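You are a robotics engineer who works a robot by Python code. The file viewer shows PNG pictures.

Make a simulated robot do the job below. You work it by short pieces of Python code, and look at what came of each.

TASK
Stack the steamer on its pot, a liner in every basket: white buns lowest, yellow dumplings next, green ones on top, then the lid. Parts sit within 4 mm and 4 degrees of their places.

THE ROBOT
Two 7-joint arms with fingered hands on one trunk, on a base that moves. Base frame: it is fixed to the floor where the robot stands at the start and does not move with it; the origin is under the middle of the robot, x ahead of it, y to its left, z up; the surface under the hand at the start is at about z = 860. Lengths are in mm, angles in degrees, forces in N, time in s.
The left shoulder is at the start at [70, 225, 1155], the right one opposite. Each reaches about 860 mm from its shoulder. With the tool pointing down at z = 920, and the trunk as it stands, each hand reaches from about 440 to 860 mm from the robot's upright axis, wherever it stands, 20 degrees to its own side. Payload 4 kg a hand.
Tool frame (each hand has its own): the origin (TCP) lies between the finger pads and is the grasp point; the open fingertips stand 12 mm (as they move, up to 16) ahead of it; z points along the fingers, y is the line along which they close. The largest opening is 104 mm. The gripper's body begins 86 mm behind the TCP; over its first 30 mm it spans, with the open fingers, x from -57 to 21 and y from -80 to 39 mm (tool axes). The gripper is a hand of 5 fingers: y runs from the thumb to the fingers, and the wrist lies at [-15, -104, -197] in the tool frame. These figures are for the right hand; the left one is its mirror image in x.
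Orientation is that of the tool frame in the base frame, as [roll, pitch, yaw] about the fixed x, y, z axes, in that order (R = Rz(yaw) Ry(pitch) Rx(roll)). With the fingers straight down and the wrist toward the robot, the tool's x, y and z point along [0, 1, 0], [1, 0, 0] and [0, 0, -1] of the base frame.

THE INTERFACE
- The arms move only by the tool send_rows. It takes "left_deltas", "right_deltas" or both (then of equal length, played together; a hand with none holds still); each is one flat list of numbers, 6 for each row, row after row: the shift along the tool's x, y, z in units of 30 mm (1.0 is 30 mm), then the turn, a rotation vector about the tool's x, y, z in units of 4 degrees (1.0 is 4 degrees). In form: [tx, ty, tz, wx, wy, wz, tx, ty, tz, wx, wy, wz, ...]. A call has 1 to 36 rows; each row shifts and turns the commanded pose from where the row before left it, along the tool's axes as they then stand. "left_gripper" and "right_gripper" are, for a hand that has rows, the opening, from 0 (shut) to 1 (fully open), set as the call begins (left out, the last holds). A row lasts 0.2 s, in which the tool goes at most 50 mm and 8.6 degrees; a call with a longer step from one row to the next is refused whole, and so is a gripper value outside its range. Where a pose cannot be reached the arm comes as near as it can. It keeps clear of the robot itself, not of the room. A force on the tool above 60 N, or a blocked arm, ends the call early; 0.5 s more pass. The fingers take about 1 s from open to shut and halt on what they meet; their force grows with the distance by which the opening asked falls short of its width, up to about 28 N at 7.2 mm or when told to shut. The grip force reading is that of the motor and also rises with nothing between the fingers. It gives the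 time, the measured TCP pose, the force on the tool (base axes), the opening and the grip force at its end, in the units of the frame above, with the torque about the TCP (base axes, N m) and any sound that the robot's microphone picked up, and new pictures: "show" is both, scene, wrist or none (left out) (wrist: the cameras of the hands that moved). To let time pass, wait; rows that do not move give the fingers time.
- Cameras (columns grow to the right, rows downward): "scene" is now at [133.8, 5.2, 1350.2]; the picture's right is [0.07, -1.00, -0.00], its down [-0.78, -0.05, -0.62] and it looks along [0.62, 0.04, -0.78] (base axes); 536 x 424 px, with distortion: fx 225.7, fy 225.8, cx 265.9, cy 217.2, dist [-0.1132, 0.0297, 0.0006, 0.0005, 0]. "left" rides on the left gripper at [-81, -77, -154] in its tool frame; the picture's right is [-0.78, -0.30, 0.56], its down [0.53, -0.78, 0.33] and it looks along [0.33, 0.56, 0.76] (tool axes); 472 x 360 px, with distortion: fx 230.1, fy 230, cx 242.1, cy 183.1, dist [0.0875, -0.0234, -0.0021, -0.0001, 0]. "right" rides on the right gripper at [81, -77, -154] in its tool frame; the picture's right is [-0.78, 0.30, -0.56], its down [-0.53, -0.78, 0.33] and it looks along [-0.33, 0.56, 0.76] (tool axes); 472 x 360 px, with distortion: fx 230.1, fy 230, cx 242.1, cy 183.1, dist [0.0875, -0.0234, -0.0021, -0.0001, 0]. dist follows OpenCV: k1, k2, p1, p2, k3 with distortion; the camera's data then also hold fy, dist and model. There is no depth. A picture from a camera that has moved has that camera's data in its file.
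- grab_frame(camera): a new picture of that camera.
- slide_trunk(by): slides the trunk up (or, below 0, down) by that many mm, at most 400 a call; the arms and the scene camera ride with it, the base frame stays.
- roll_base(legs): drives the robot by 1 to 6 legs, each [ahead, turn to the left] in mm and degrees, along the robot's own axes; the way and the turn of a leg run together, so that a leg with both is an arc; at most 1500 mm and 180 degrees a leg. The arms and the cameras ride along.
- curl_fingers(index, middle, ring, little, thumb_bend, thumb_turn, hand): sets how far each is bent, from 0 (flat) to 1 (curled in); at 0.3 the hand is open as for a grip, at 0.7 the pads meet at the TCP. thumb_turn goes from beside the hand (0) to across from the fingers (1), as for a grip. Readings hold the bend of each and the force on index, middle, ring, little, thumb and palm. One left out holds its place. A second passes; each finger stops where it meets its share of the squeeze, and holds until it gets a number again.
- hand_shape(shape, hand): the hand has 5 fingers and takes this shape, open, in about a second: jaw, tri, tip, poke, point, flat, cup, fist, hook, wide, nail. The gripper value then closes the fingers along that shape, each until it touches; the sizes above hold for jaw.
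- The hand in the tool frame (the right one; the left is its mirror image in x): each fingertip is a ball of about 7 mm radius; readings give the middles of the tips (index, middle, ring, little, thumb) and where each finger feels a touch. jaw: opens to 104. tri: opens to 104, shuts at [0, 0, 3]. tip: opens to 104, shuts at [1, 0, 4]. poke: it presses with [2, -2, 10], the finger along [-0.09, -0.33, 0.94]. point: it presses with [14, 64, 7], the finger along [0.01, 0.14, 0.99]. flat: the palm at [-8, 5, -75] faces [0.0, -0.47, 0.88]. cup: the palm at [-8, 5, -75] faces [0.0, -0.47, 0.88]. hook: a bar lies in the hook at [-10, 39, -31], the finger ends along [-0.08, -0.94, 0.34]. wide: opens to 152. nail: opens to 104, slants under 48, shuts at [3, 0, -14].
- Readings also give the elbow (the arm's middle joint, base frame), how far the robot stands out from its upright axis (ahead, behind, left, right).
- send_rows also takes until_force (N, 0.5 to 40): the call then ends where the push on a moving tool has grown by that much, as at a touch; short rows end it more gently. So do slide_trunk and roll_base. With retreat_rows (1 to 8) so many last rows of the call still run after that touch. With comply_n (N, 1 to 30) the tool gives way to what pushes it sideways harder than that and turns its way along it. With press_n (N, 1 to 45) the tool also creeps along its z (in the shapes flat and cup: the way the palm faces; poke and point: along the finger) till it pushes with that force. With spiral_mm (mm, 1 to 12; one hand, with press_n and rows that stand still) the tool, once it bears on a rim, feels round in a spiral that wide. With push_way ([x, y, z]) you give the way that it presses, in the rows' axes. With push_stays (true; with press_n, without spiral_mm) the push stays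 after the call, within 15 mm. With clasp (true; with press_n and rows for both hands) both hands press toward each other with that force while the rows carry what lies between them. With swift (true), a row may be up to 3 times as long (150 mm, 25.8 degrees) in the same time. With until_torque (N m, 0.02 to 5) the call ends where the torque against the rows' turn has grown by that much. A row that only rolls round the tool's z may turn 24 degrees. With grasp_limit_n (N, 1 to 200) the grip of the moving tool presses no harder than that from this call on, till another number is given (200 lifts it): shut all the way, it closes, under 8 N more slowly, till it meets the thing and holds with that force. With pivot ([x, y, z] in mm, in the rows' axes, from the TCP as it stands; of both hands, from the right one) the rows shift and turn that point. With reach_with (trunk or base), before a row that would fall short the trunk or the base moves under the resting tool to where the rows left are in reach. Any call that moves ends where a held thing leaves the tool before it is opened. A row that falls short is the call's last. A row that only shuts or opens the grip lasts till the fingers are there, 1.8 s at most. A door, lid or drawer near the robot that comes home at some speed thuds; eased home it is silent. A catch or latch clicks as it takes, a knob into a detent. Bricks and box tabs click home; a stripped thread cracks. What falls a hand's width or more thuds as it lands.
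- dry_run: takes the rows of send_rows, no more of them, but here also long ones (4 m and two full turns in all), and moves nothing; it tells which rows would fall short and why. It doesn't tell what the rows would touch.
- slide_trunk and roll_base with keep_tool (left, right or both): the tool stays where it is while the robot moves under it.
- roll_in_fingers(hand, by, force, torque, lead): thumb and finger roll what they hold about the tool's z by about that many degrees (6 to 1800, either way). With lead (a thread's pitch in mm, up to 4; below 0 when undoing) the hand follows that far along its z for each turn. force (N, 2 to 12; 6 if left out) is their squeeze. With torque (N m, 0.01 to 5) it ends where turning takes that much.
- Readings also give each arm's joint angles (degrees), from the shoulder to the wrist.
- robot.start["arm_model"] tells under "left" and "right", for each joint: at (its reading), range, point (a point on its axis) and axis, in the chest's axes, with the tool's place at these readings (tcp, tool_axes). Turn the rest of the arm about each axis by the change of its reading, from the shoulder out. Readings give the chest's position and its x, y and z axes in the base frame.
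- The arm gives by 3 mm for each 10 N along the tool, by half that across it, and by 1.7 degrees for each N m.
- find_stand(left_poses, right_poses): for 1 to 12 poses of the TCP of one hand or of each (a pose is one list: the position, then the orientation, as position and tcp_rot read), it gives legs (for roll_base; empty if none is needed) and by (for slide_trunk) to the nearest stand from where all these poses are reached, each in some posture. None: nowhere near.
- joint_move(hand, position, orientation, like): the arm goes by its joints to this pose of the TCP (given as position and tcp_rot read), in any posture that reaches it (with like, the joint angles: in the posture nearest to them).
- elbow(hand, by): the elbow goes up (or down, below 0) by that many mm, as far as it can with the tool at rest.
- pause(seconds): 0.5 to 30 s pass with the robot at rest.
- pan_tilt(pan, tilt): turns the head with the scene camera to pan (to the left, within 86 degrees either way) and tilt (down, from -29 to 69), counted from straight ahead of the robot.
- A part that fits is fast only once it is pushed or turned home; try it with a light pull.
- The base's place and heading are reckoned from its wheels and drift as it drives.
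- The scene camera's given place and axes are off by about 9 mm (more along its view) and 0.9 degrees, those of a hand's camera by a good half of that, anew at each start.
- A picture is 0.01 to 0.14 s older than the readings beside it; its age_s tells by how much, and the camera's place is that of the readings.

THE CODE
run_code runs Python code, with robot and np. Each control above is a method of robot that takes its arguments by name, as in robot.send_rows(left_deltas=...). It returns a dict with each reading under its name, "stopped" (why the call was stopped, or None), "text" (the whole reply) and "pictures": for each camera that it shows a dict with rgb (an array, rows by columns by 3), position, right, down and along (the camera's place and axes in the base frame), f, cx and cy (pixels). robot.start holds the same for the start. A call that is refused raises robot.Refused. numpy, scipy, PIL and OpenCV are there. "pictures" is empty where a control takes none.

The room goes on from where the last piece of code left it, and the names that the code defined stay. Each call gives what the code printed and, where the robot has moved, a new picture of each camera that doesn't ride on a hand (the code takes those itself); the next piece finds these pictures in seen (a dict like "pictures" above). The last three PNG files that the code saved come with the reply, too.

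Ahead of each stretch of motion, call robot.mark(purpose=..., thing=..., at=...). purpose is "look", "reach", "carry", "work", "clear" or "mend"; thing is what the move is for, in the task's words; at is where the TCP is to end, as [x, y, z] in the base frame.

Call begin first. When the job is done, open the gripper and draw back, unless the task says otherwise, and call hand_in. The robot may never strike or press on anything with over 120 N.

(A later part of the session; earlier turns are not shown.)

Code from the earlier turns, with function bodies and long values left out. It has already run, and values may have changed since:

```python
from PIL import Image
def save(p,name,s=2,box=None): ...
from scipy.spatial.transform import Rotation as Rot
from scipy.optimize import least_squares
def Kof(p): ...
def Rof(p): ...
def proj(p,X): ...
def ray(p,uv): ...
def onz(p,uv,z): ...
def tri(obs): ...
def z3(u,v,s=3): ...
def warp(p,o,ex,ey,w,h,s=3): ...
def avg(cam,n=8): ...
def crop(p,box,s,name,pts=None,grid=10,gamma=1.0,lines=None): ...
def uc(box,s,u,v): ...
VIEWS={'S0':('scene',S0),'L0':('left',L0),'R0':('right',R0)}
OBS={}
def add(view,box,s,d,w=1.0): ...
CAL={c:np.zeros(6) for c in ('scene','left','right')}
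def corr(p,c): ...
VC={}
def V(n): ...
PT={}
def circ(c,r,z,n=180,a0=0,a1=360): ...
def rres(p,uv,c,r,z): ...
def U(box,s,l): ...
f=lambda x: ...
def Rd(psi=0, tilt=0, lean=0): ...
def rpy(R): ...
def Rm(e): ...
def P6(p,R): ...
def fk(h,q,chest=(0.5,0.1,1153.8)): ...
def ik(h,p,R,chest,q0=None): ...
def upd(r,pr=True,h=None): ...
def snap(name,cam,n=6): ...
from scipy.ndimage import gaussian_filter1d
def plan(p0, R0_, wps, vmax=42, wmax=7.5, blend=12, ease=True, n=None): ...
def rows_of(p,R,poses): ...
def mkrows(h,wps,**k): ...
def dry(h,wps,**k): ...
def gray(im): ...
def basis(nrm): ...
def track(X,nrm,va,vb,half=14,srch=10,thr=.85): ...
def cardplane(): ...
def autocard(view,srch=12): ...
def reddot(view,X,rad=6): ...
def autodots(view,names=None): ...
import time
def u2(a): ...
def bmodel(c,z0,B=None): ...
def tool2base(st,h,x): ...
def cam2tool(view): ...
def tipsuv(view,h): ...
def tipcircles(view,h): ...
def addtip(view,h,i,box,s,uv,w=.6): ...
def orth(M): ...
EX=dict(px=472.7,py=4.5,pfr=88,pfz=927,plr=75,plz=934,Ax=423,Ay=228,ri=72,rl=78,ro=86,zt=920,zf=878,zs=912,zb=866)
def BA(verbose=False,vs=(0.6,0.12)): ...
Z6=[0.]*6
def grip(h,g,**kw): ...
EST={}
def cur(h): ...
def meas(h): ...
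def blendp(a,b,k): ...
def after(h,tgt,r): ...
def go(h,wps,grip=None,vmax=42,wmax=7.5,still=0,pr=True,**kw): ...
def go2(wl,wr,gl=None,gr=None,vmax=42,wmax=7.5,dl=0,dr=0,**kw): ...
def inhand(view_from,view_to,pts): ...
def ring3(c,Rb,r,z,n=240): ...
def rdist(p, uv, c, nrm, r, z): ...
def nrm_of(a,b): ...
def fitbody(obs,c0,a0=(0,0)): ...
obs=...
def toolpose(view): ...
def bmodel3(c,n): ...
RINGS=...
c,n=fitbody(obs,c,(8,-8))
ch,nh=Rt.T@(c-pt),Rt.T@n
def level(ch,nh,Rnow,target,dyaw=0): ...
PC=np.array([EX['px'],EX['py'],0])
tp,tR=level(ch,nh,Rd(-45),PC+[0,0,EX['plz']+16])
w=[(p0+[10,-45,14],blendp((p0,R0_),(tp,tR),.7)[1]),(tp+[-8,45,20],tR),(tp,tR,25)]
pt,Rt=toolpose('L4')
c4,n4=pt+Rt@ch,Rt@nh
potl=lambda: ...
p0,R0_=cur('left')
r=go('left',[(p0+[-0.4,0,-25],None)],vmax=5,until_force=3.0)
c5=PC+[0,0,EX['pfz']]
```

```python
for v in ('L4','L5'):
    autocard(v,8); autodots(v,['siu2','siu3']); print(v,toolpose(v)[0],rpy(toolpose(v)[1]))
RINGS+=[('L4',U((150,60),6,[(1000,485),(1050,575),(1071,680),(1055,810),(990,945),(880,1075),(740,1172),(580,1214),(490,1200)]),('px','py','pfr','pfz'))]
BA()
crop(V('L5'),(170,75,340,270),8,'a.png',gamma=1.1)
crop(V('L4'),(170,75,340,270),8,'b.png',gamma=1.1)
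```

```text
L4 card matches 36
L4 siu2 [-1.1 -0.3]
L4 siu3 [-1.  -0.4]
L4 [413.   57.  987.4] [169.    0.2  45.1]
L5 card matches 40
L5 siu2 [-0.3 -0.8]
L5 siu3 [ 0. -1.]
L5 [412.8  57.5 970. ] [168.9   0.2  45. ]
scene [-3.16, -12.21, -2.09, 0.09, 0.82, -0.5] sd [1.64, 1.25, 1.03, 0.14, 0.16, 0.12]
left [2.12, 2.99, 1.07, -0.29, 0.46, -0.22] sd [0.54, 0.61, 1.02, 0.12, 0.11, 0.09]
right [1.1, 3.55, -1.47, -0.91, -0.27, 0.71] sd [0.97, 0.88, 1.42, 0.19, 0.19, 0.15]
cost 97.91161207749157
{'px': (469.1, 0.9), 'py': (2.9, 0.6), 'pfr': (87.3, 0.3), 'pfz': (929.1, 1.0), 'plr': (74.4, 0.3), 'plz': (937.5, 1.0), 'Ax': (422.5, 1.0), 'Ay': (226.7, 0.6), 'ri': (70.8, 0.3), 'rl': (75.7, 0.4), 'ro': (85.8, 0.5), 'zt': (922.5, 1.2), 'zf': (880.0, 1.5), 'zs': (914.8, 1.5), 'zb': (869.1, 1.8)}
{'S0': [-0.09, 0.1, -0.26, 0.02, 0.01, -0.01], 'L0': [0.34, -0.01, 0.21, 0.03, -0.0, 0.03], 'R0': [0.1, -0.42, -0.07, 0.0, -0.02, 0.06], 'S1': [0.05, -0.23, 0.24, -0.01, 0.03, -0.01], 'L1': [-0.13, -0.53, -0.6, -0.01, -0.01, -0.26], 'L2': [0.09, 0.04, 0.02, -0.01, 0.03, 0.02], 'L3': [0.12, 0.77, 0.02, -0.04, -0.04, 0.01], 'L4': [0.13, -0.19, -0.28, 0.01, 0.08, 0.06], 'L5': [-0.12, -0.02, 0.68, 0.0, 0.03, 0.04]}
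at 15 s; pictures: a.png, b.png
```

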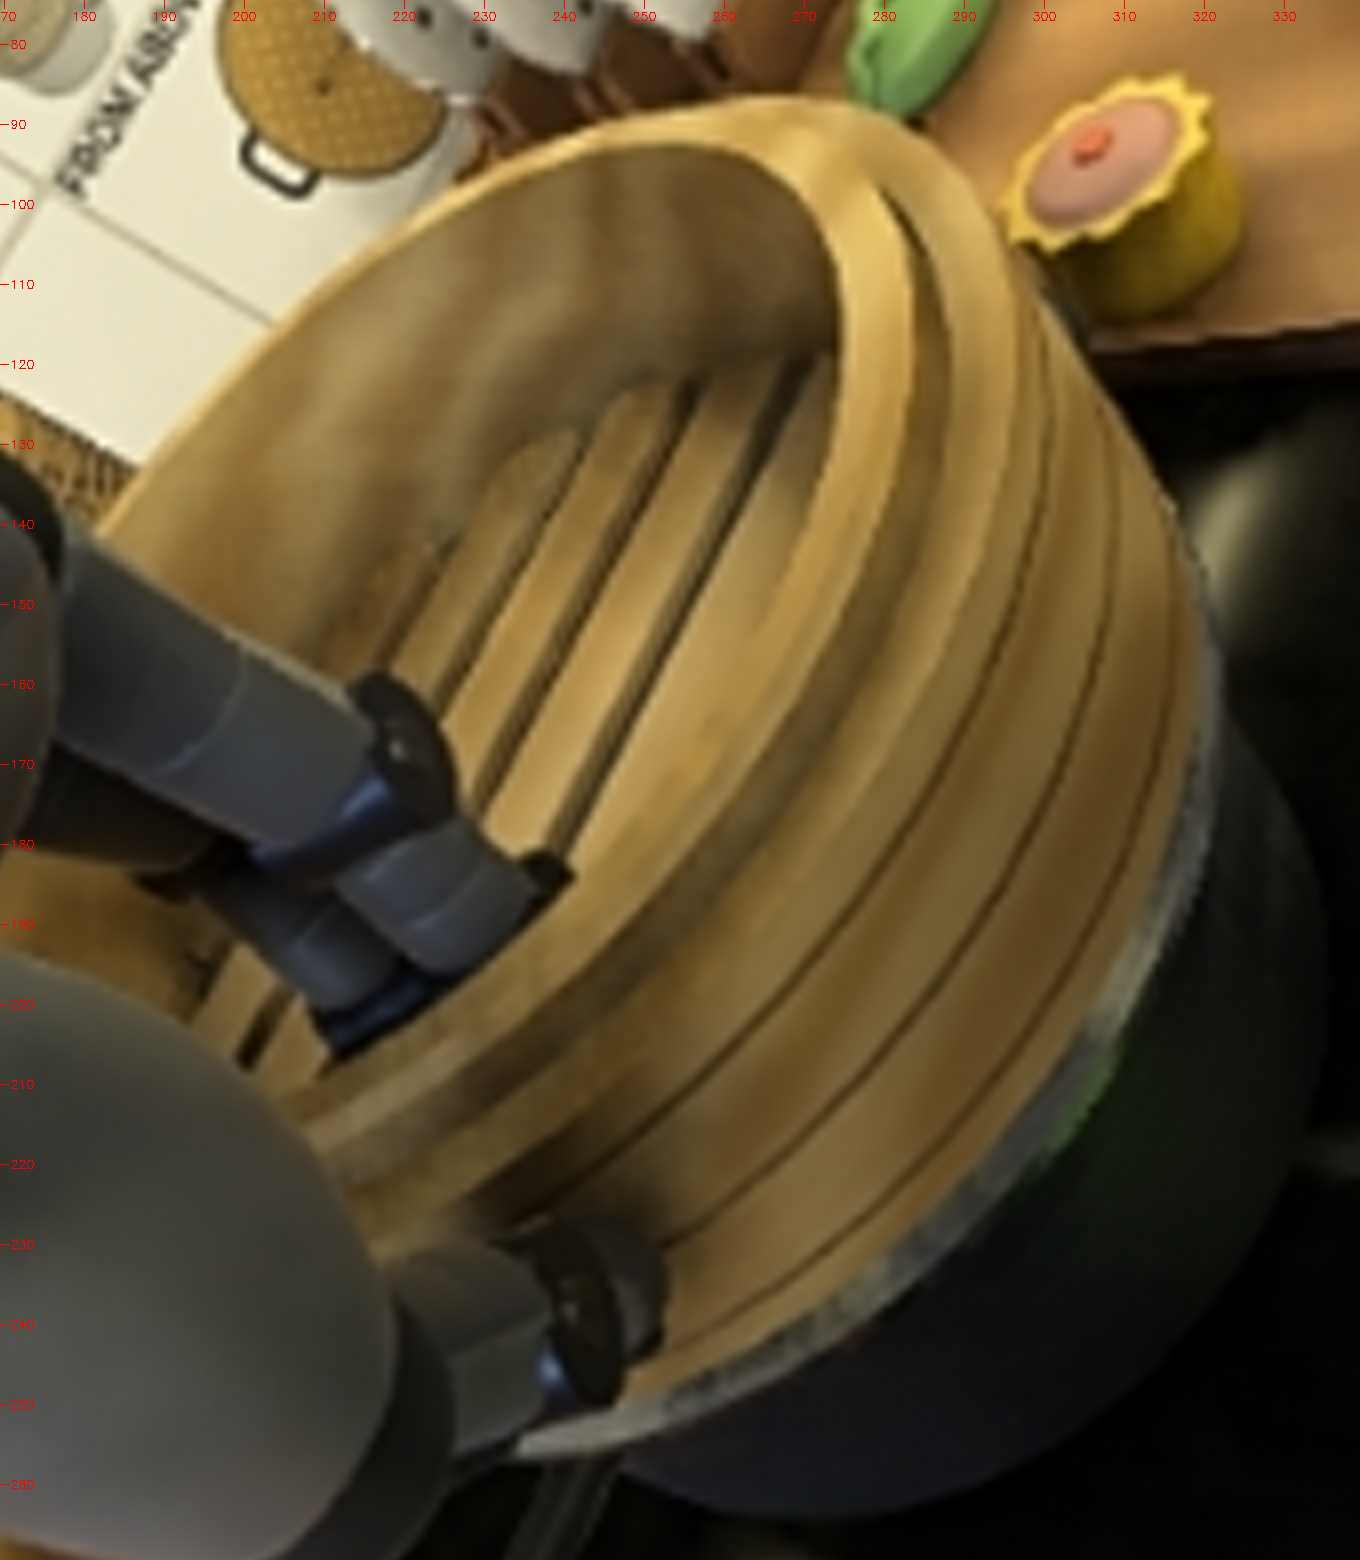

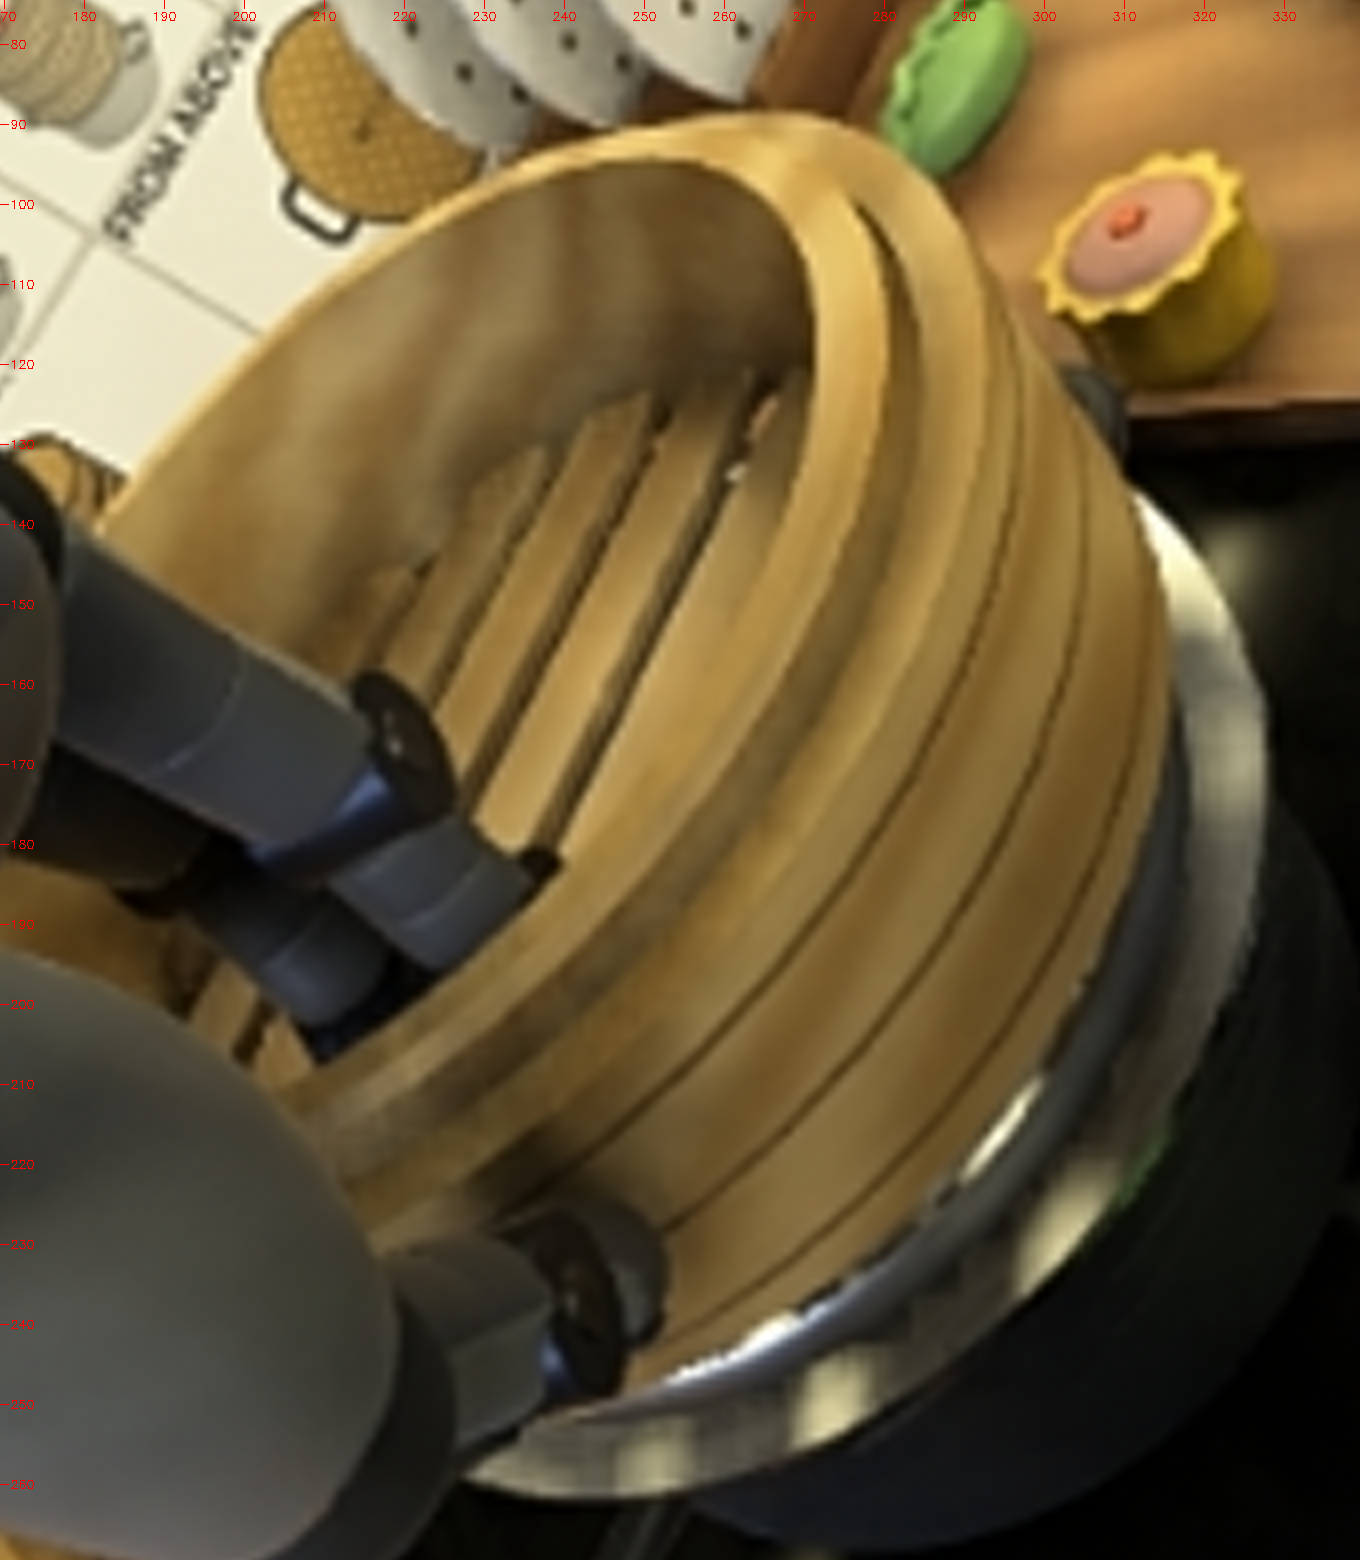

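```python
from scipy.ndimage import map_coordinates
def snapuv(view,uv,curve,kind='edge',w=1.6):
    p=VIEWS[view][1]; im=p['rgb'].astype(np.float32); out=[]
    for q in uv:
        i=np.linalg.norm(curve-q,axis=1).argmin(); t=curve[min(i+1,len(curve)-1)]-curve[max(i-1,0)]; t/=np.linalg.norm(t); n=np.array([t[1],-t[0]])
        s=np.arange(-w-1.5,w+1.51,.1); P=q+s[:,None,None]*n+np.array([-2,-1,0,1,2])[None,:,None]*t
        pr=np.stack([map_coordinates(im[...,k],[P[...,1],P[...,0]],order=3,mode='nearest').mean(1) for k in range(3)],1)
        sc=np.linalg.norm(gaussian_filter1d(pr,5,axis=0,order=1),axis=1) if kind=='edge' else gaussian_filter1d(pr.sum(1),7,order=2)
        sc[np.abs(s)>w]=-1e9; out.append(q+s[sc.argmax()]*n)
    return np.array(out)
b=(170,75)
PK={'L5':dict(inn=[(670,143),(750,160),(815,225),(842,320),(825,480),(770,620),(500,200),(480,965),(370,1045)],lip=[(913,300),(900,450),(850,600),(770,735),(660,880),(500,1025),(380,1115),(400,230),(280,325),(150,470)],sh=[(780,96),(860,106),(940,160),(990,225)],g1=[(1050,400),(1030,560),(970,700),(870,860),(740,1010),(600,1150)],g2=[(1117,470),(1100,650),(1040,810),(940,970),(800,1130),(680,1240)],g3=[(1178,620),(1150,780),(1080,950),(970,1100),(840,1235),(700,1335)],bot=[(1200,680),(1170,840),(1110,985),(1010,1120),(880,1260),(740,1362),(650,1398)]),
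'L4':dict(inn=[(640,159),(730,178),(790,235),(816,340),(800,490),(745,630),(480,210),(480,955),(360,1040)],lip=[(889,320),(875,470),(820,625),(740,760),(630,895),(480,1030),(370,1115),(350,260),(250,350),(150,470)],sh=[(760,113),(850,127),(920,172),(965,235)],g1=[(1022,430),(1000,580),(940,715),(850,860),(720,1020),(580,1150)],g2=[(1085,480),(1070,660),(1010,820),(910,975),(780,1125),(670,1228)],g3=[(1148,640),(1120,790),(1050,950),(940,1100),(820,1225),(680,1335)],bot=[(1172,690),(1140,850),(1080,990),(980,1130),(850,1270),(720,1360)])}
DM=dict(ri=70.8,rl=75.8,ro=86,h=53.5,hs=45.6,g1=34,g2=20,g3=6,hf=11)
RD={'inn':('ri','h'),'lip':('rl','h'),'sh':('ro','hs'),'g1':('ro','g1'),'g2':('ro','g2'),'g3':('ro','g3'),'bot':('ro',None),'fl':('ri','hf')}
def rz(k,D): a,z=RD[k]; return D[a],(D[z] if z else 0)
def Rn(n): return Rot.align_vectors([n],[[0,0,1.]])[0].as_matrix()
SN={}
for v,cc_ in (('L4',c4),('L5',c4-[1,1,17])):
    for k,l in PK[v].items(): SN[v,k]=snapuv(v,U(b,8,l),proj(V(v),ring3(cc_,np.eye(3),*rz(k,DM))),'line' if k[0]=='g' else 'edge')
KK={('ri','zt'):'inn',('rl','zt'):'lip',('ro','zs'):'sh',('ro','zb'):'bot',('ri','zf'):'fl'}
cA0=np.array([EX['Ax'],EX['Ay'],EX['zb']])
for v,uv,nm in RINGS:
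    if nm[0]=='Ax': k=KK[nm[2:]]; SN[v,k]=snapuv(v,uv,proj(V(v),ring3(cA0,np.eye(3),*rz(k,DM))),w=1.0 if v=='L1' else .6)
dn=list(DM)
def f(x):
    D=dict(zip(dn,x[:9])); P={'L4':x[9:14],'L5':x[14:19],'L1':np.r_[x[19:22],0,0],'S0':np.r_[x[19:22],0,0]}
    return np.concatenate([rdist(V(v),uv,P[v][:3],nrm_of(*P[v][3:]),*rz(k,D)) for (v,k),uv in SN.items()])
o=least_squares(f,np.r_[[DM[k] for k in dn],c4,.1,.1,c4-[1,1,17],.1,.1,cA0],loss='soft_l1',f_scale=.5)
print(dict(zip(dn,np.round(o.x[:9],1))),o.x[9:14],o.x[14:19],o.x[19:],np.sqrt(np.mean(o.fun**2)))
i=0
for (v,k),uv in SN.items(): print(v,k,o.fun[i:i+len(uv)]); i+=len(uv)
fl=snapuv('L5',U(b,8,[(1222,700),(1200,870),(1130,1020),(1020,1170),(880,1305),(720,1405),(560,1453)]),proj(V('L5'),circ(PC,87.3,929)))
print(rres(V('L5'),fl,(EX['px'],EX['py']),EX['pfr'],EX['pfz']))
```

```text
{'ri': 70.8, 'rl': 77.8, 'ro': 86.0, 'h': 53.5, 'hs': 45.7, 'g1': 39.9, 'g2': 23.8, 'g3': 7.7, 'hf': 11.5} [470.    2.8 951.7   1.2  -0.8] [468.2   0.6 932.3   1.6  -0. ] [422.6 226.5 868.8] 0.7018120580919999
L4 inn [-0.3 -0.3  0.1  0.7  1.   1.3 -0.3  1.7  1.8]
L4 lip [-0.7 -0.6 -0.5 -0.6 -0.4 -0.4 -0.2 -1.5  1.7  1.2]
L4 sh [0.1 0.1 0.2 0.2]
L4 g1 [-0.2 -0.1  0.   0.1  0.2  0.1]
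L4 g2 [-0.  -0.2  0.1  0.  -0.   0.2]
L4 g3 [ 0.1 -0.  -0.  -0.   0.1 -0.1]
L4 bot [ 0.8  0.6 -0.  -0.6 -1.3  0.2]
L5 inn [-0.7 -0.5  0.2  0.6  1.   0.9 -1.   1.8  1.9]
L5 lip [-0.6 -0.9 -0.7 -0.7 -0.5 -0.4 -0.2  1.6  0.6  0.1]
L5 sh [-0.2 -0.   0.3  0.4]
L5 g1 [-0.3 -0.2 -0.3 -0.1  0.9  0.1]
L5 g2 [ 0.2  0.  -0.1 -0.1 -0.1  0.1]
L5 g3 [ 0.4  0.2  0.1 -0.  -0.1 -0.4]
L5 bot [-1.1  0.8  0.8  0.7 -1.4  0.  -0.2]
S0 inn [-0.1 -0.1 -0.3 -0.3  0.2 -0.2 -0.  -0.2 -0.1  0.1  0.2 -0.1  0.2  0.3]
S0 fl [-0.3  0.2  0.3  0.1  0.3 -0.7 -1. ]
S0 bot [ 0.1 -0.3  1.1  1.3  0.2 -0.2]
S0 sh [-0.1 -0.1  0.1 -0.1 -0.1]
L1 inn [ 0.  -0.1  0.1  0.1  0.2 -0.5 -0.7 -0.5 -0.7 -0.3 -0.4 -0.2 -0.1 -1.7 -0.3]
L1 lip [1.4 1.5 1.5 1.5 1.6 1.7 1.7 1.8 0.7 0.1]
L1 sh [ 0.1  0.1 -0.1 -0.1 -0.2 -0.4  0. ]
L1 bot [ 0.2 -0.3 -0.3 -0.1 -0.2 -0.5]
L1 fl [-1.2 -1.1 -1.1  1.   1.8  0.4]
[ 0.2  1.1 -0.4 -0.5 -0.4 -0.3  0. ]
at 15 s; pictures: none, as the robot has not moved
```

```python
DM.update(dict(zip(dn,o.x[:9])))
def step(h,d,n=1,dR=None,**kw):
    p,R=cur(h); tgt=(p+np.array(d,float),R if dR is None else dR@R)
    ps=[blendp((p,R),tgt,(i+1)/n) for i in range(n)]
    g=kw.pop('grip',None); st=kw.pop('still',0); a={h+'_deltas':rows_of(p,R,ps)+Z6*st}
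    if g is not None: a[h+'_gripper']=float(g)
    r=upd(robot.send_rows(**a,**kw),True,h); after(h,tgt,r); return r
EST['left']=toolpose('L5')
r=step('left',[0,1,-5.5],3,until_force=4)
L6=snap('L6','left'); print(toolpose('L6')[0])
PC=np.array([EX['px'],EX['py'],0])
def gmodel(c,n=(0,0,1.)): return [ring3(c,Rn(n),*rz(k,DM),200) for k in ('inn','g1','g2','g3','bot')]
crop(V('L6'),(170,75,340,270),7,'a.png',lines=[proj(V('L6'),l) for l in gmodel(PC+[0,0,EX['pfz']])])
```

```text
t 15.9 stopped: None
  left [412.4, 59.2, 963.4] [168.8, 0.0, 45.0] F [-0.4, -0.5, -1.8] T [0.06, 0.0, 0.02] w 7.7 gf 22.3 ff [8.4, 12.5, 0.0, 0.1, 21.2, 0.1] elb [169.5, 416.4, 1036.4]
   left_touch [[-8.8, 6.3, 2.6], [8.2, 6.7, 2.8], None, None, [1.7, -7.3, 3.1]]
[411.7  58.  963.2]
at 16 s; pictures: scene, a.png
```

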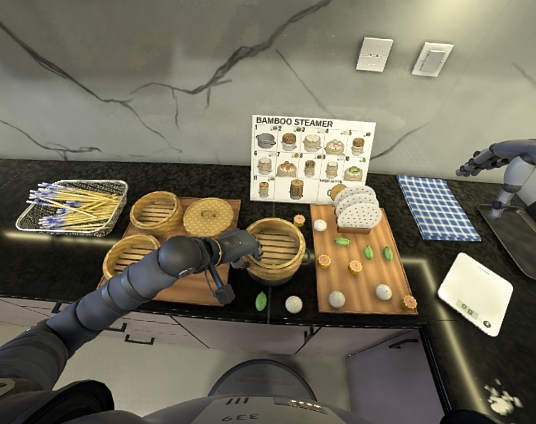

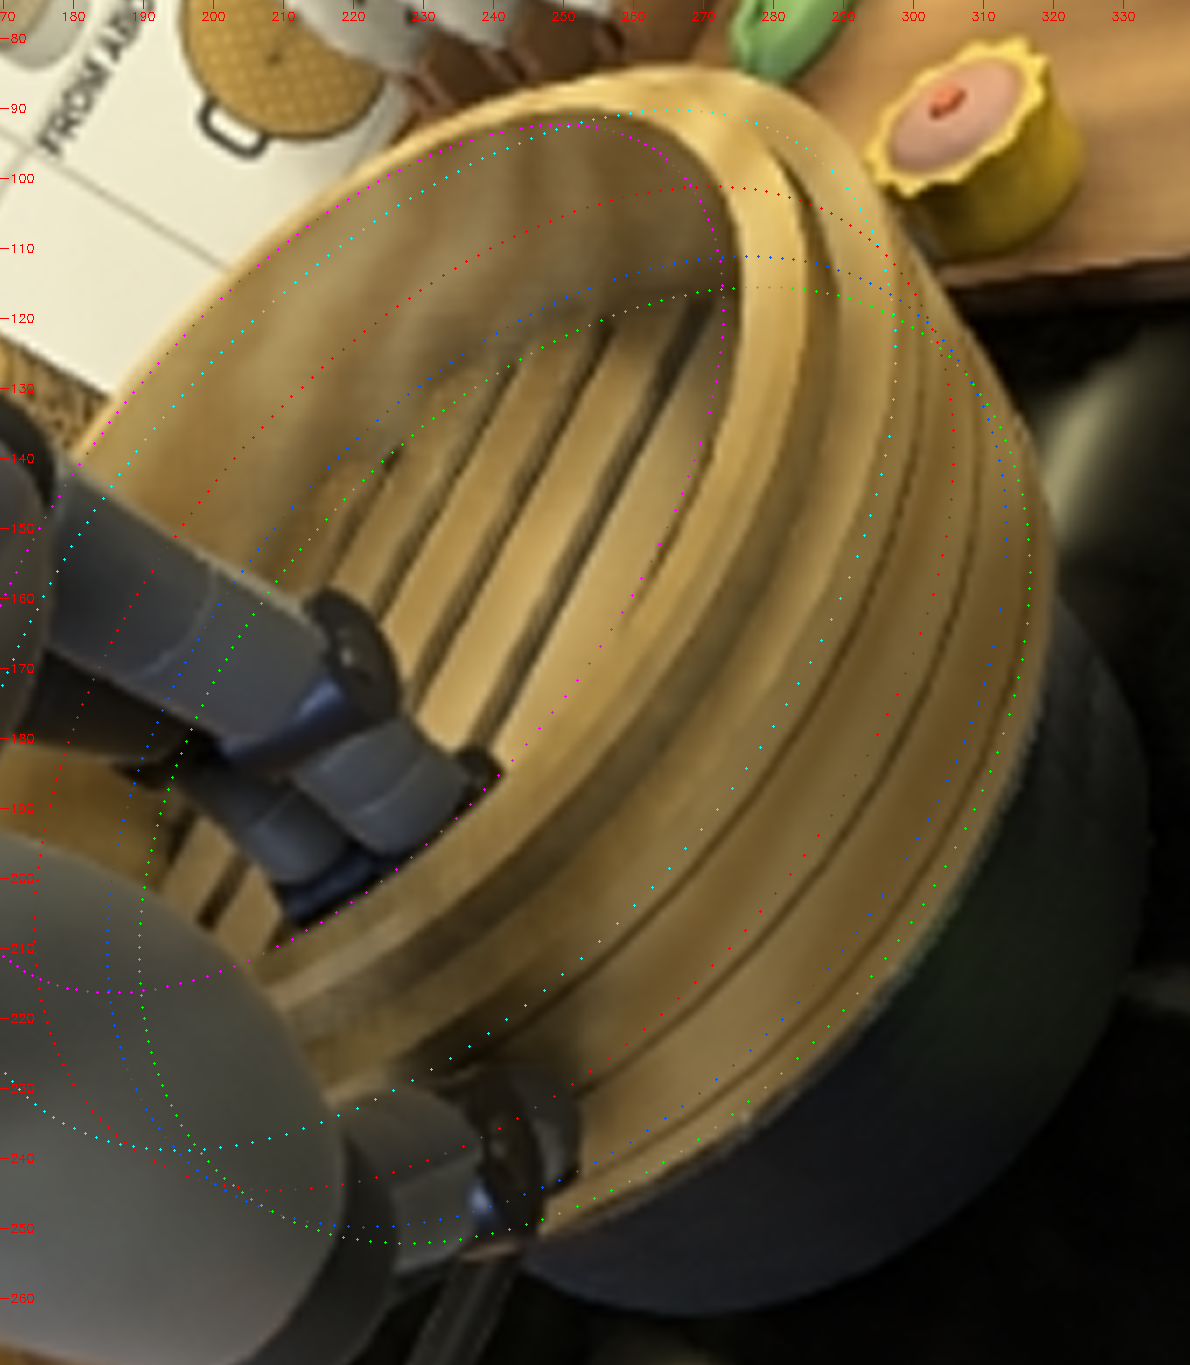

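```python
def isbamboo(view,uv):
    im=VIEWS[view][1]['rgb'].astype(float); H_,W_=im.shape[:2]; ok=[]
    for q in uv:
        x,y=int(round(q[0])),int(round(q[1]))
        if not(5<x<W_-6 and 5<y<H_-6): ok.append(0); continue
        P=im[y-3:y+4,x-3:x+4].reshape(-1,3); ok.append(np.mean((P[:,0]-P[:,2])>0.33*P[:,0]))
    return np.array(ok)
def bobs(view,c,n,w):
    p=V(view); Rb=Rn(n); d=Rb.T@(p['position']-c); az=np.degrees(np.arctan2(d[1],d[0])); out=[]
    near=np.linalg.norm(d)<380
    spec=[('inn',(110,250),'edge',.75),('bot',(-55,55),'edge',.3)]
    spec+=[(g,(-55,55),'line',.95) for g in ('g1','g2','g3')] if near else [('inn',(-100,100),'edge',.7)]
    spec+=[('sh',(80,125),'edge',.3),('sh',(-125,-80),'edge',.3)]
    for k,(a0,a1),kind,th in spec:
        r_,z=rz(k,DM); uv=proj(p,c+circ([0,0],r_,z,14,az+a0,az+a1)@Rb.T); uv=uv[isbamboo(view,uv)>=th]
        if len(uv): out.append((view,snapuv(view,uv,proj(p,ring3(c,Rb,r_,z)),kind,w if near else min(w,1.)),r_,z,k))
    return out
def autofit(views,c,n=(0,0,1.),lev=False,ws=(4,2,1.2),skip=(),zfix=None):
    n=np.array(n,float); x=np.r_[c,np.degrees(np.arctan(n[:2]/n[2]))+1e-3]
    for w in ws:
        ob=[o for v in views for o in bobs(v,x[:3],nrm_of(*x[3:]),w) if o[4] not in skip]
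        f=lambda x:np.concatenate([rdist(V(v),uv,x[:3],nrm_of(*x[3:5]),r,z)*(1 if k[0]=='g' else .6) for v,uv,r,z,k in ob]+[x[3:]*(30 if lev else 0.01)]+([[(x[2]-zfix)*3]] if zfix else []))
        o=least_squares(f,x,loss='cauchy',f_scale=.4); x=o.x
    print(views,'centre',x[:3],'tilt',x[3:],'med',round(float(np.median(np.abs(o.fun))),2),'n',len(o.fun)); return x[:3],nrm_of(*x[3:])
autocard('L6',6); autodots('L6',['siu2','siu3'])
def refine(view,vs=(.7,.15)):
    cam,p=VIEWS[view]; ks=[k for k in OBS if view in OBS[k] and k in PT]
    if len(ks)<3: return
    P=np.array([PT[k] for k in ks]); U_=np.array([OBS[k][view][0] for k in ks]); q=corr(p,CAL[cam])
    o=least_squares(lambda x:np.r_[((proj(corr(q,x),P)-U_)/.35).ravel(),x/np.array([vs[0]]*3+[vs[1]]*3)],np.zeros(6),loss='soft_l1',f_scale=2); VC[view]=o.x; print(view,'adj',np.round(o.x,2).tolist(),len(ks))
refine('L6'); S6=snap('S6','scene'); autocard('S6',6); autodots('S6'); refine('S6')
autofit(['L5'],[468.2,.6,932.3]); c6,n6=autofit(['L6'],[467.5,1,928]); autofit(['S6'],c6,n6); autofit(['L6','S6'],c6,n6)
crop(V('S6'),(215,195,325,295),10,'b.png',lines=[proj(V('S6'),l) for l in gmodel(c6,n6)[::4]+potl()[:1]],gamma=.7)
a=crop(V('S6'),(230,235,320,295),10,None,gamma=.45); b_=crop(V('S2'),(230,235,320,295),10,None,gamma=.45); Image.fromarray(np.vstack([a,b_])).save('a.png')
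```

```text
L6 card matches 39
L6 siu2 [ 1.1 -0. ]
L6 siu3 [0.5 0.2]
L6 adj [-0.76, -0.35, 0.46, -0.03, 0.03, -0.03] 41
S6 card matches 59
S6 siu1 [-0.3 -0.1]
S6 siu2 [-0.3  0. ]
S6 siu3 [-0.2  0. ]
S6 siu4 [-0.1  0.1]
S6 adj [0.1, 0.01, -0.05, -0.01, 0.03, -0.02] 62
['L5'] centre [468.4   1.  933.5] tilt [ 0.9 -0.1] med 0.15 n 69
['L6'] centre [467.2   1.1 929.6] tilt [-0.4  0.6] med 0.13 n 67
['S6'] centre [465.5   2.5 933.5] tilt [0.5 0.2] med 0.05 n 58
['L6', 'S6'] centre [467.2   1.4 929.9] tilt [-0.5  0.5] med 0.11 n 124
at 16 s; pictures: b.png, a.png
```

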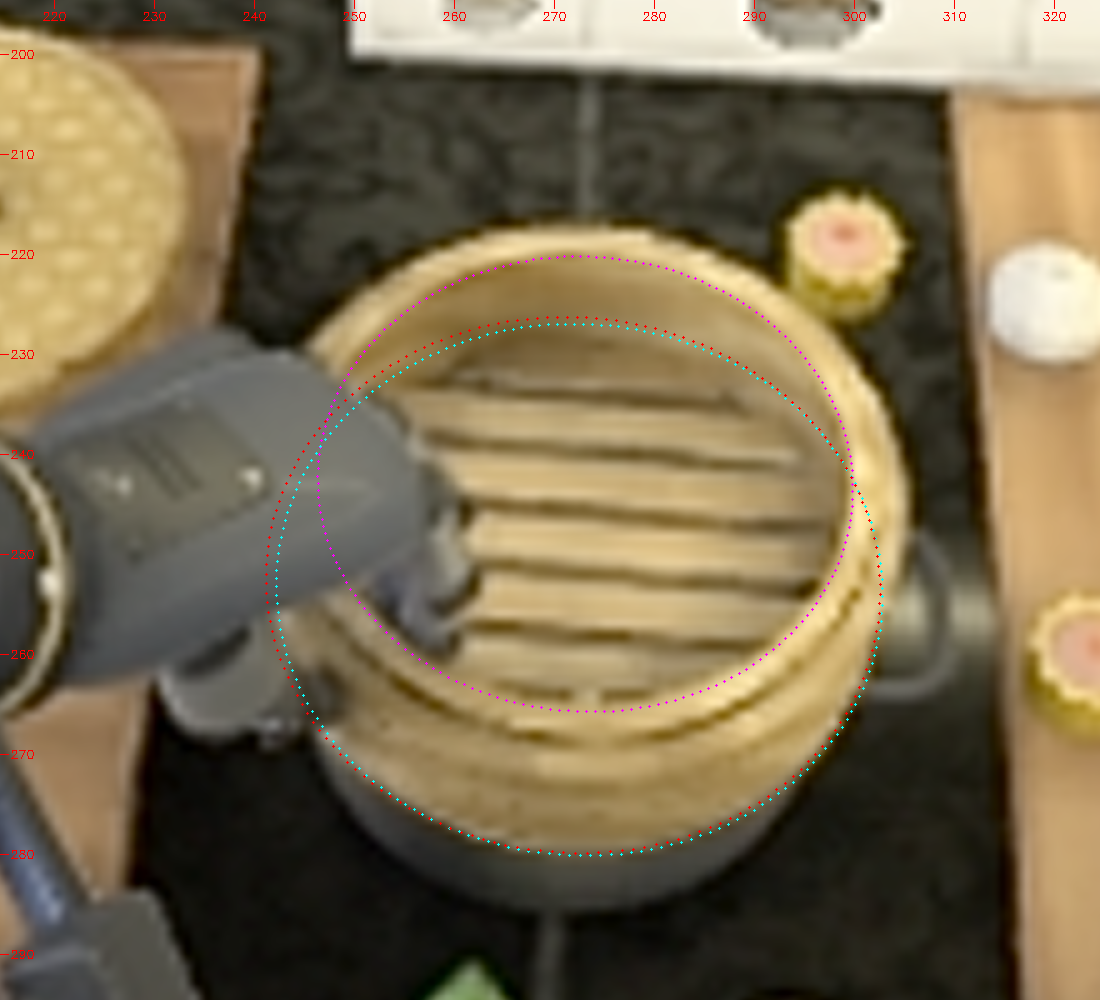

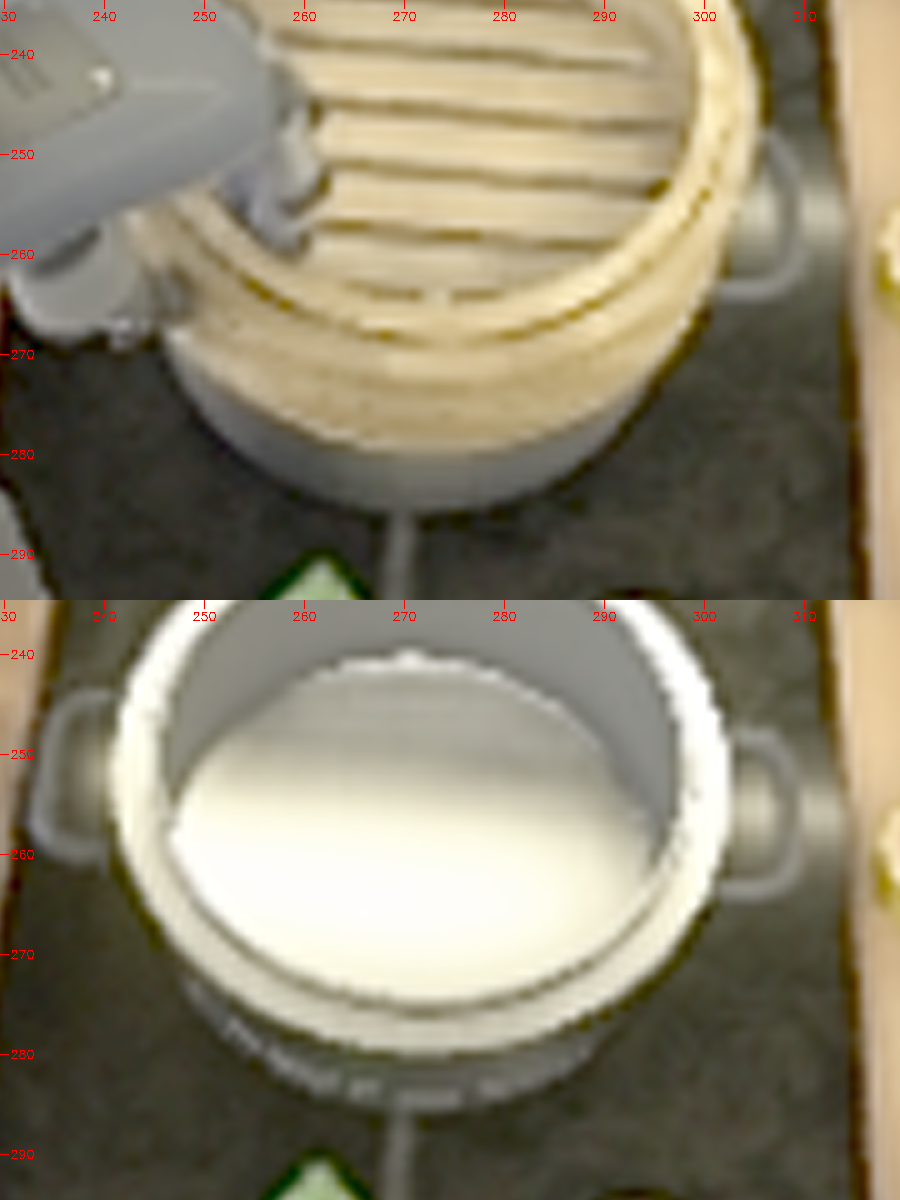

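```python
def toolplane(view,uv,x):
    p=V(view); pt,Rt=toolpose(view); o=Rt.T@(p['position']-pt); d=ray(p,uv)@Rt; return o+d*((x-o[0])/d[:,0])[:,None]
print('open44 index PIP,DIP',toolplane('L1',U((180,95),8,[(272,458),(430,605)]),-17))
print('width8 index PIP',toolplane('L5',U((170,75),8,[(398,745),(548,868)]),-17), 'thumb IP',toolplane('L5',U((170,75),8,[(570,1305)]),-10))
print('open44 thumb IP',toolplane('L1',U((200,165),8,[(402,815)]),-10))
print('open104 thumb IP',toolplane('L0',U((240,270),8,[(140,140)]),-10))
cB,_=autofit(['S6'],[424,410,869],lev=True,zfix=869,ws=(1,1,1,1)); cC,_=autofit(['S2'],[606,410,869],lev=True,zfix=869,ws=(1,1,1,1))
crop(V('S2'),(95,185,245,305),9,'a.png',lines=[proj(V('S2'),l) for l in gmodel(cB)[::4]+gmodel(cC)[::4]])
crop(V('L4'),(180,0,340,110),9,'b.png')
```

```text
open44 index PIP,DIP [[-17.   45.6 -33.9]
 [-17.   38.2 -10.7]]
width8 index PIP [[-17.   29.  -32.6]
 [-17.   23.7 -10.7]] thumb IP [[-10.  -22.7 -21.6]]
open44 thumb IP [[-10.  -41.9 -21.4]]
open104 thumb IP [[-10.  -54.1 -20.4]]
['S6'] centre [422.6 411.2 869. ] tilt [ 0. -0.] med 0.05 n 49
['S2'] centre [614.1 413.3 869. ] tilt [-0. -0.] med 0.16 n 73
at 16 s; pictures: a.png, b.png
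```

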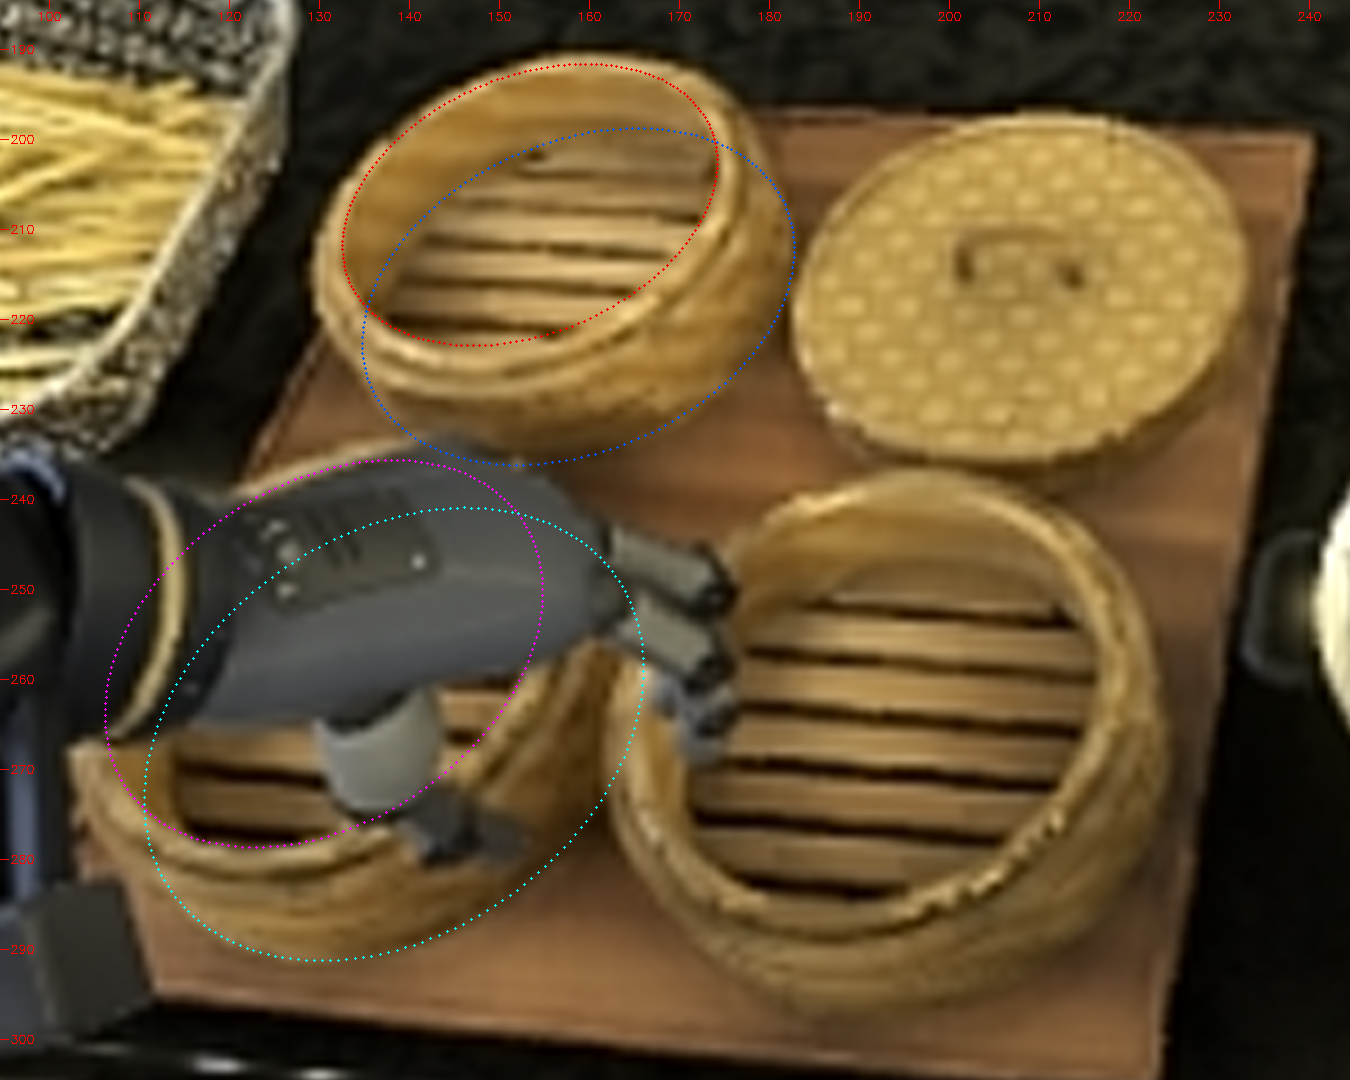

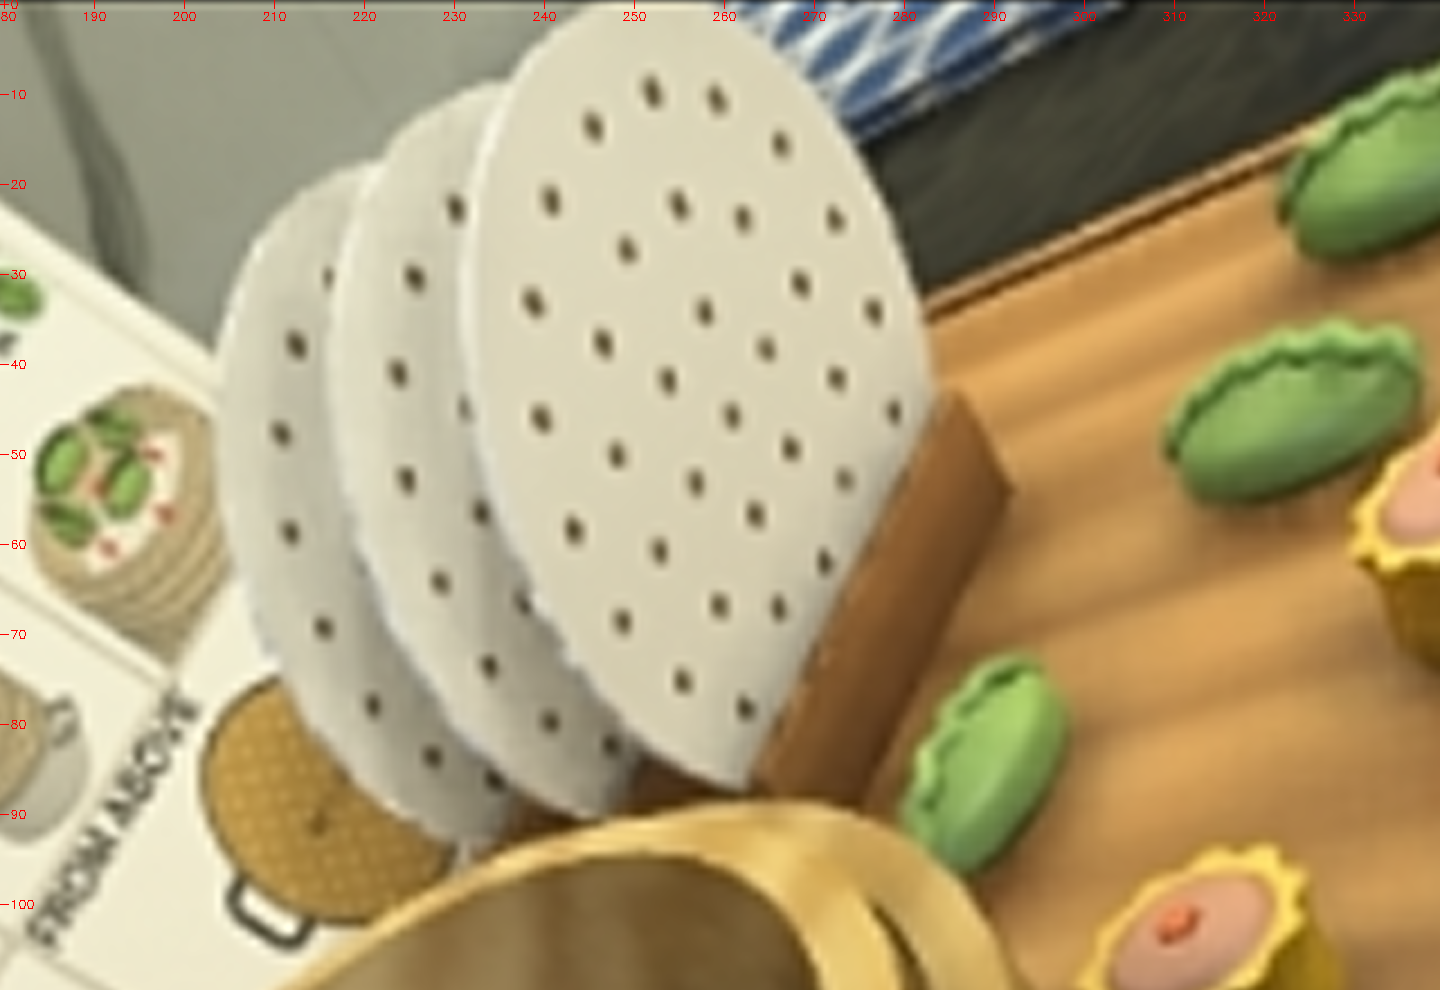

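```python
add('L4',(180,0),9,{f'h{i}':q for i,q in enumerate([(746,708),(683,681),(623,621),(574,530),(541,419),(533,302),(551,200),(593,126),(653,93),(717,100),(781,144),(835,219),(874,311),(895,412)])})
add('L4',(180,0),9,{f'm{i}':q for i,q in enumerate([(611,745),(550,721),(489,666),(441,581),(407,480),(398,373),(414,278),(456,208)])})
add('L4',(180,0),9,{f'n{i}':q for i,q in enumerate([(494,780),(433,756),(373,706),(323,627),(291,532),(281,433),(296,345)])})
add('L4',(180,0),9,dict(rackBR=(1013,490)))
add('S0',(280,140),8,{f'm{i+2}':q for i,q in enumerate([(585,313),(610,274),(652,237),(705,213),(761,201),(813,205),(856,223)])})
add('S0',(280,140),8,{f'n{i+2}':q for i,q in enumerate([(565,243),(589,202),(627,165),(677,142),(731,130),(783,134),(823,152)])})
add('R0',(0,70),5,{f'm{i+3}':q for i,q in enumerate([(603,240),(637,230),(684,238),(736,260),(786,292),(825,330)])})
add('R0',(0,70),5,{f'n{i+3}':q for i,q in enumerate([(663,172),(695,163),(741,169),(790,189),(836,223),(873,261)])})
for k in list(OBS):
    for v in ('S6','L6'):
        if k.startswith('k_'): OBS[k].pop(v,None)
t0=time.time(); BA(); print(time.time()-t0)
for s in 'hmn':
    for i in range(14):
        if f'{s}{i}' in PT: print(s,i,PT[f'{s}{i}'])
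def onplane(p,uv,c,n): d=ray(p,uv); return p['position']+d*(((np.array(c)-p['position'])@n)/(d@n))[:,None]
H=np.array([PT[f'h{i}'] for i in range(14)]); hc=H.mean(0); hn=np.linalg.svd(H-hc)[2][2]
o=least_squares(lambda x:np.hypot(H[:,1]-x[0],H[:,2]-x[1])-x[2],[-270,936,54]); print(o.x,hn*100); lc=np.array([hc[0],o.x[0],o.x[1]])
E=onplane(V('L4'),U((180,0),9,[(930,380),(900,240),(820,90),(740,788),(620,715),(530,590),(475,330),(500,130)]),hc,hn); print(np.hypot(E[:,1]-lc[1],E[:,2]-lc[2]))
E=onplane(V('L4'),U((180,0),9,[(458,330),(490,110)]),hc,hn); print(np.hypot(E[:,1]-lc[1],E[:,2]-lc[2]))
print(tri([(V('L4'),uc((180,0),9,955,392)),(V('S0'),uc((280,140),8,868,499))]))
```

```text
scene [-3.04, -11.99, -1.89, 0.1, 0.83, -0.51] sd [1.61, 1.21, 1.02, 0.13, 0.15, 0.11]
left [2.09, 3.13, 1.0, -0.26, 0.46, -0.21] sd [0.53, 0.61, 1.01, 0.12, 0.11, 0.09]
right [1.45, 3.37, -1.26, -0.94, -0.33, 0.68] sd [0.94, 0.81, 1.39, 0.18, 0.18, 0.14]
cost 103.97072029307814
{'px': (468.9, 0.9), 'py': (2.9, 0.6), 'pfr': (87.3, 0.3), 'pfz': (929.1, 1.0), 'plr': (74.4, 0.3), 'plz': (937.5, 1.0), 'Ax': (422.5, 1.0), 'Ay': (226.7, 0.6), 'ri': (70.8, 0.3), 'rl': (75.7, 0.4), 'ro': (85.8, 0.5), 'zt': (922.4, 1.2), 'zf': (879.9, 1.5), 'zs': (914.6, 1.5), 'zb': (869.0, 1.8)}
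{'S0': [-0.17, 0.11, -0.31, 0.02, -0.01, 0.01], 'L0': [0.42, 0.03, 0.25, 0.01, 0.01, 0.04], 'R0': [0.22, -0.49, -0.08, 0.01, -0.01, 0.06], 'S1': [0.01, -0.26, 0.14, -0.01, 0.02, -0.01], 'L1': [-0.09, -0.54, -0.54, -0.01, 0.0, -0.26], 'L2': [0.12, 0.04, 0.03, -0.02, 0.05, 0.02], 'L3': [0.14, 0.77, 0.05, -0.04, -0.03, 0.01], 'L4': [0.22, -0.18, -0.37, 0.01, 0.09, 0.06], 'L5': [0.01, -0.03, 0.67, 0.0, 0.03, 0.04], 'L6': [-0.45, 0.05, -0.06, 0.03, -0.07, -0.0], 'S6': [0.12, 0.02, 0.15, -0.0, 0.03, -0.02]}
11.727264165878296
h 0 [ 599.3 -229.4  902.9]
h 1 [ 599.5 -219.9  919.3]
h 2 [ 599.8 -216.3  938.1]
h 3 [ 600.5 -219.8  956.3]
h 4 [ 600.8 -229.1  972.8]
h 5 [ 601.1 -243.4  985.1]
h 6 [ 601.3 -260.8  991.5]
h 7 [ 601.9 -280.1  991.2]
h 8 [ 601.9 -297.7  984.6]
h 9 [ 601.9 -312.4  972.4]
h 10 [ 601.1 -321.8  956.2]
h 11 [ 600.6 -325.   937.7]
h 12 [ 599.7 -321.5  919.4]
h 13 [ 599.8 -312.1  903. ]
m 2 [ 639.7 -215.8  938.3]
m 3 [ 640.3 -219.6  956.5]
m 4 [ 641.2 -228.8  972.9]
m 5 [ 641.4 -243.4  984.8]
m 6 [ 641.6 -260.9  991.3]
m 7 [ 641.7 -279.7  991.3]
m 8 [ 641.2 -297.1  985.6]
n 2 [ 679.7 -215.8  937.9]
n 3 [ 680.6 -219.3  956.6]
n 4 [ 680.6 -228.5  973. ]
n 5 [ 681.3 -243.1  984.8]
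n 6 [ 681.7 -260.5  991.3]
n 7 [ 680.9 -279.4  991.8]
n 8 [ 681.4 -297.1  985.1]
[-270.6  938.    54.2] [100.    0.7  -2.6]
[68.2 70.4 70.5 70.1 69.7 71.2 68.6 68.4]
[72.7 71.5]
(array([ 599.3, -329.7,  892.7]), [array([-0.6,  0. ]), array([0.1, 0.4])])
at 16 s; pictures: none, as the robot has not moved
```

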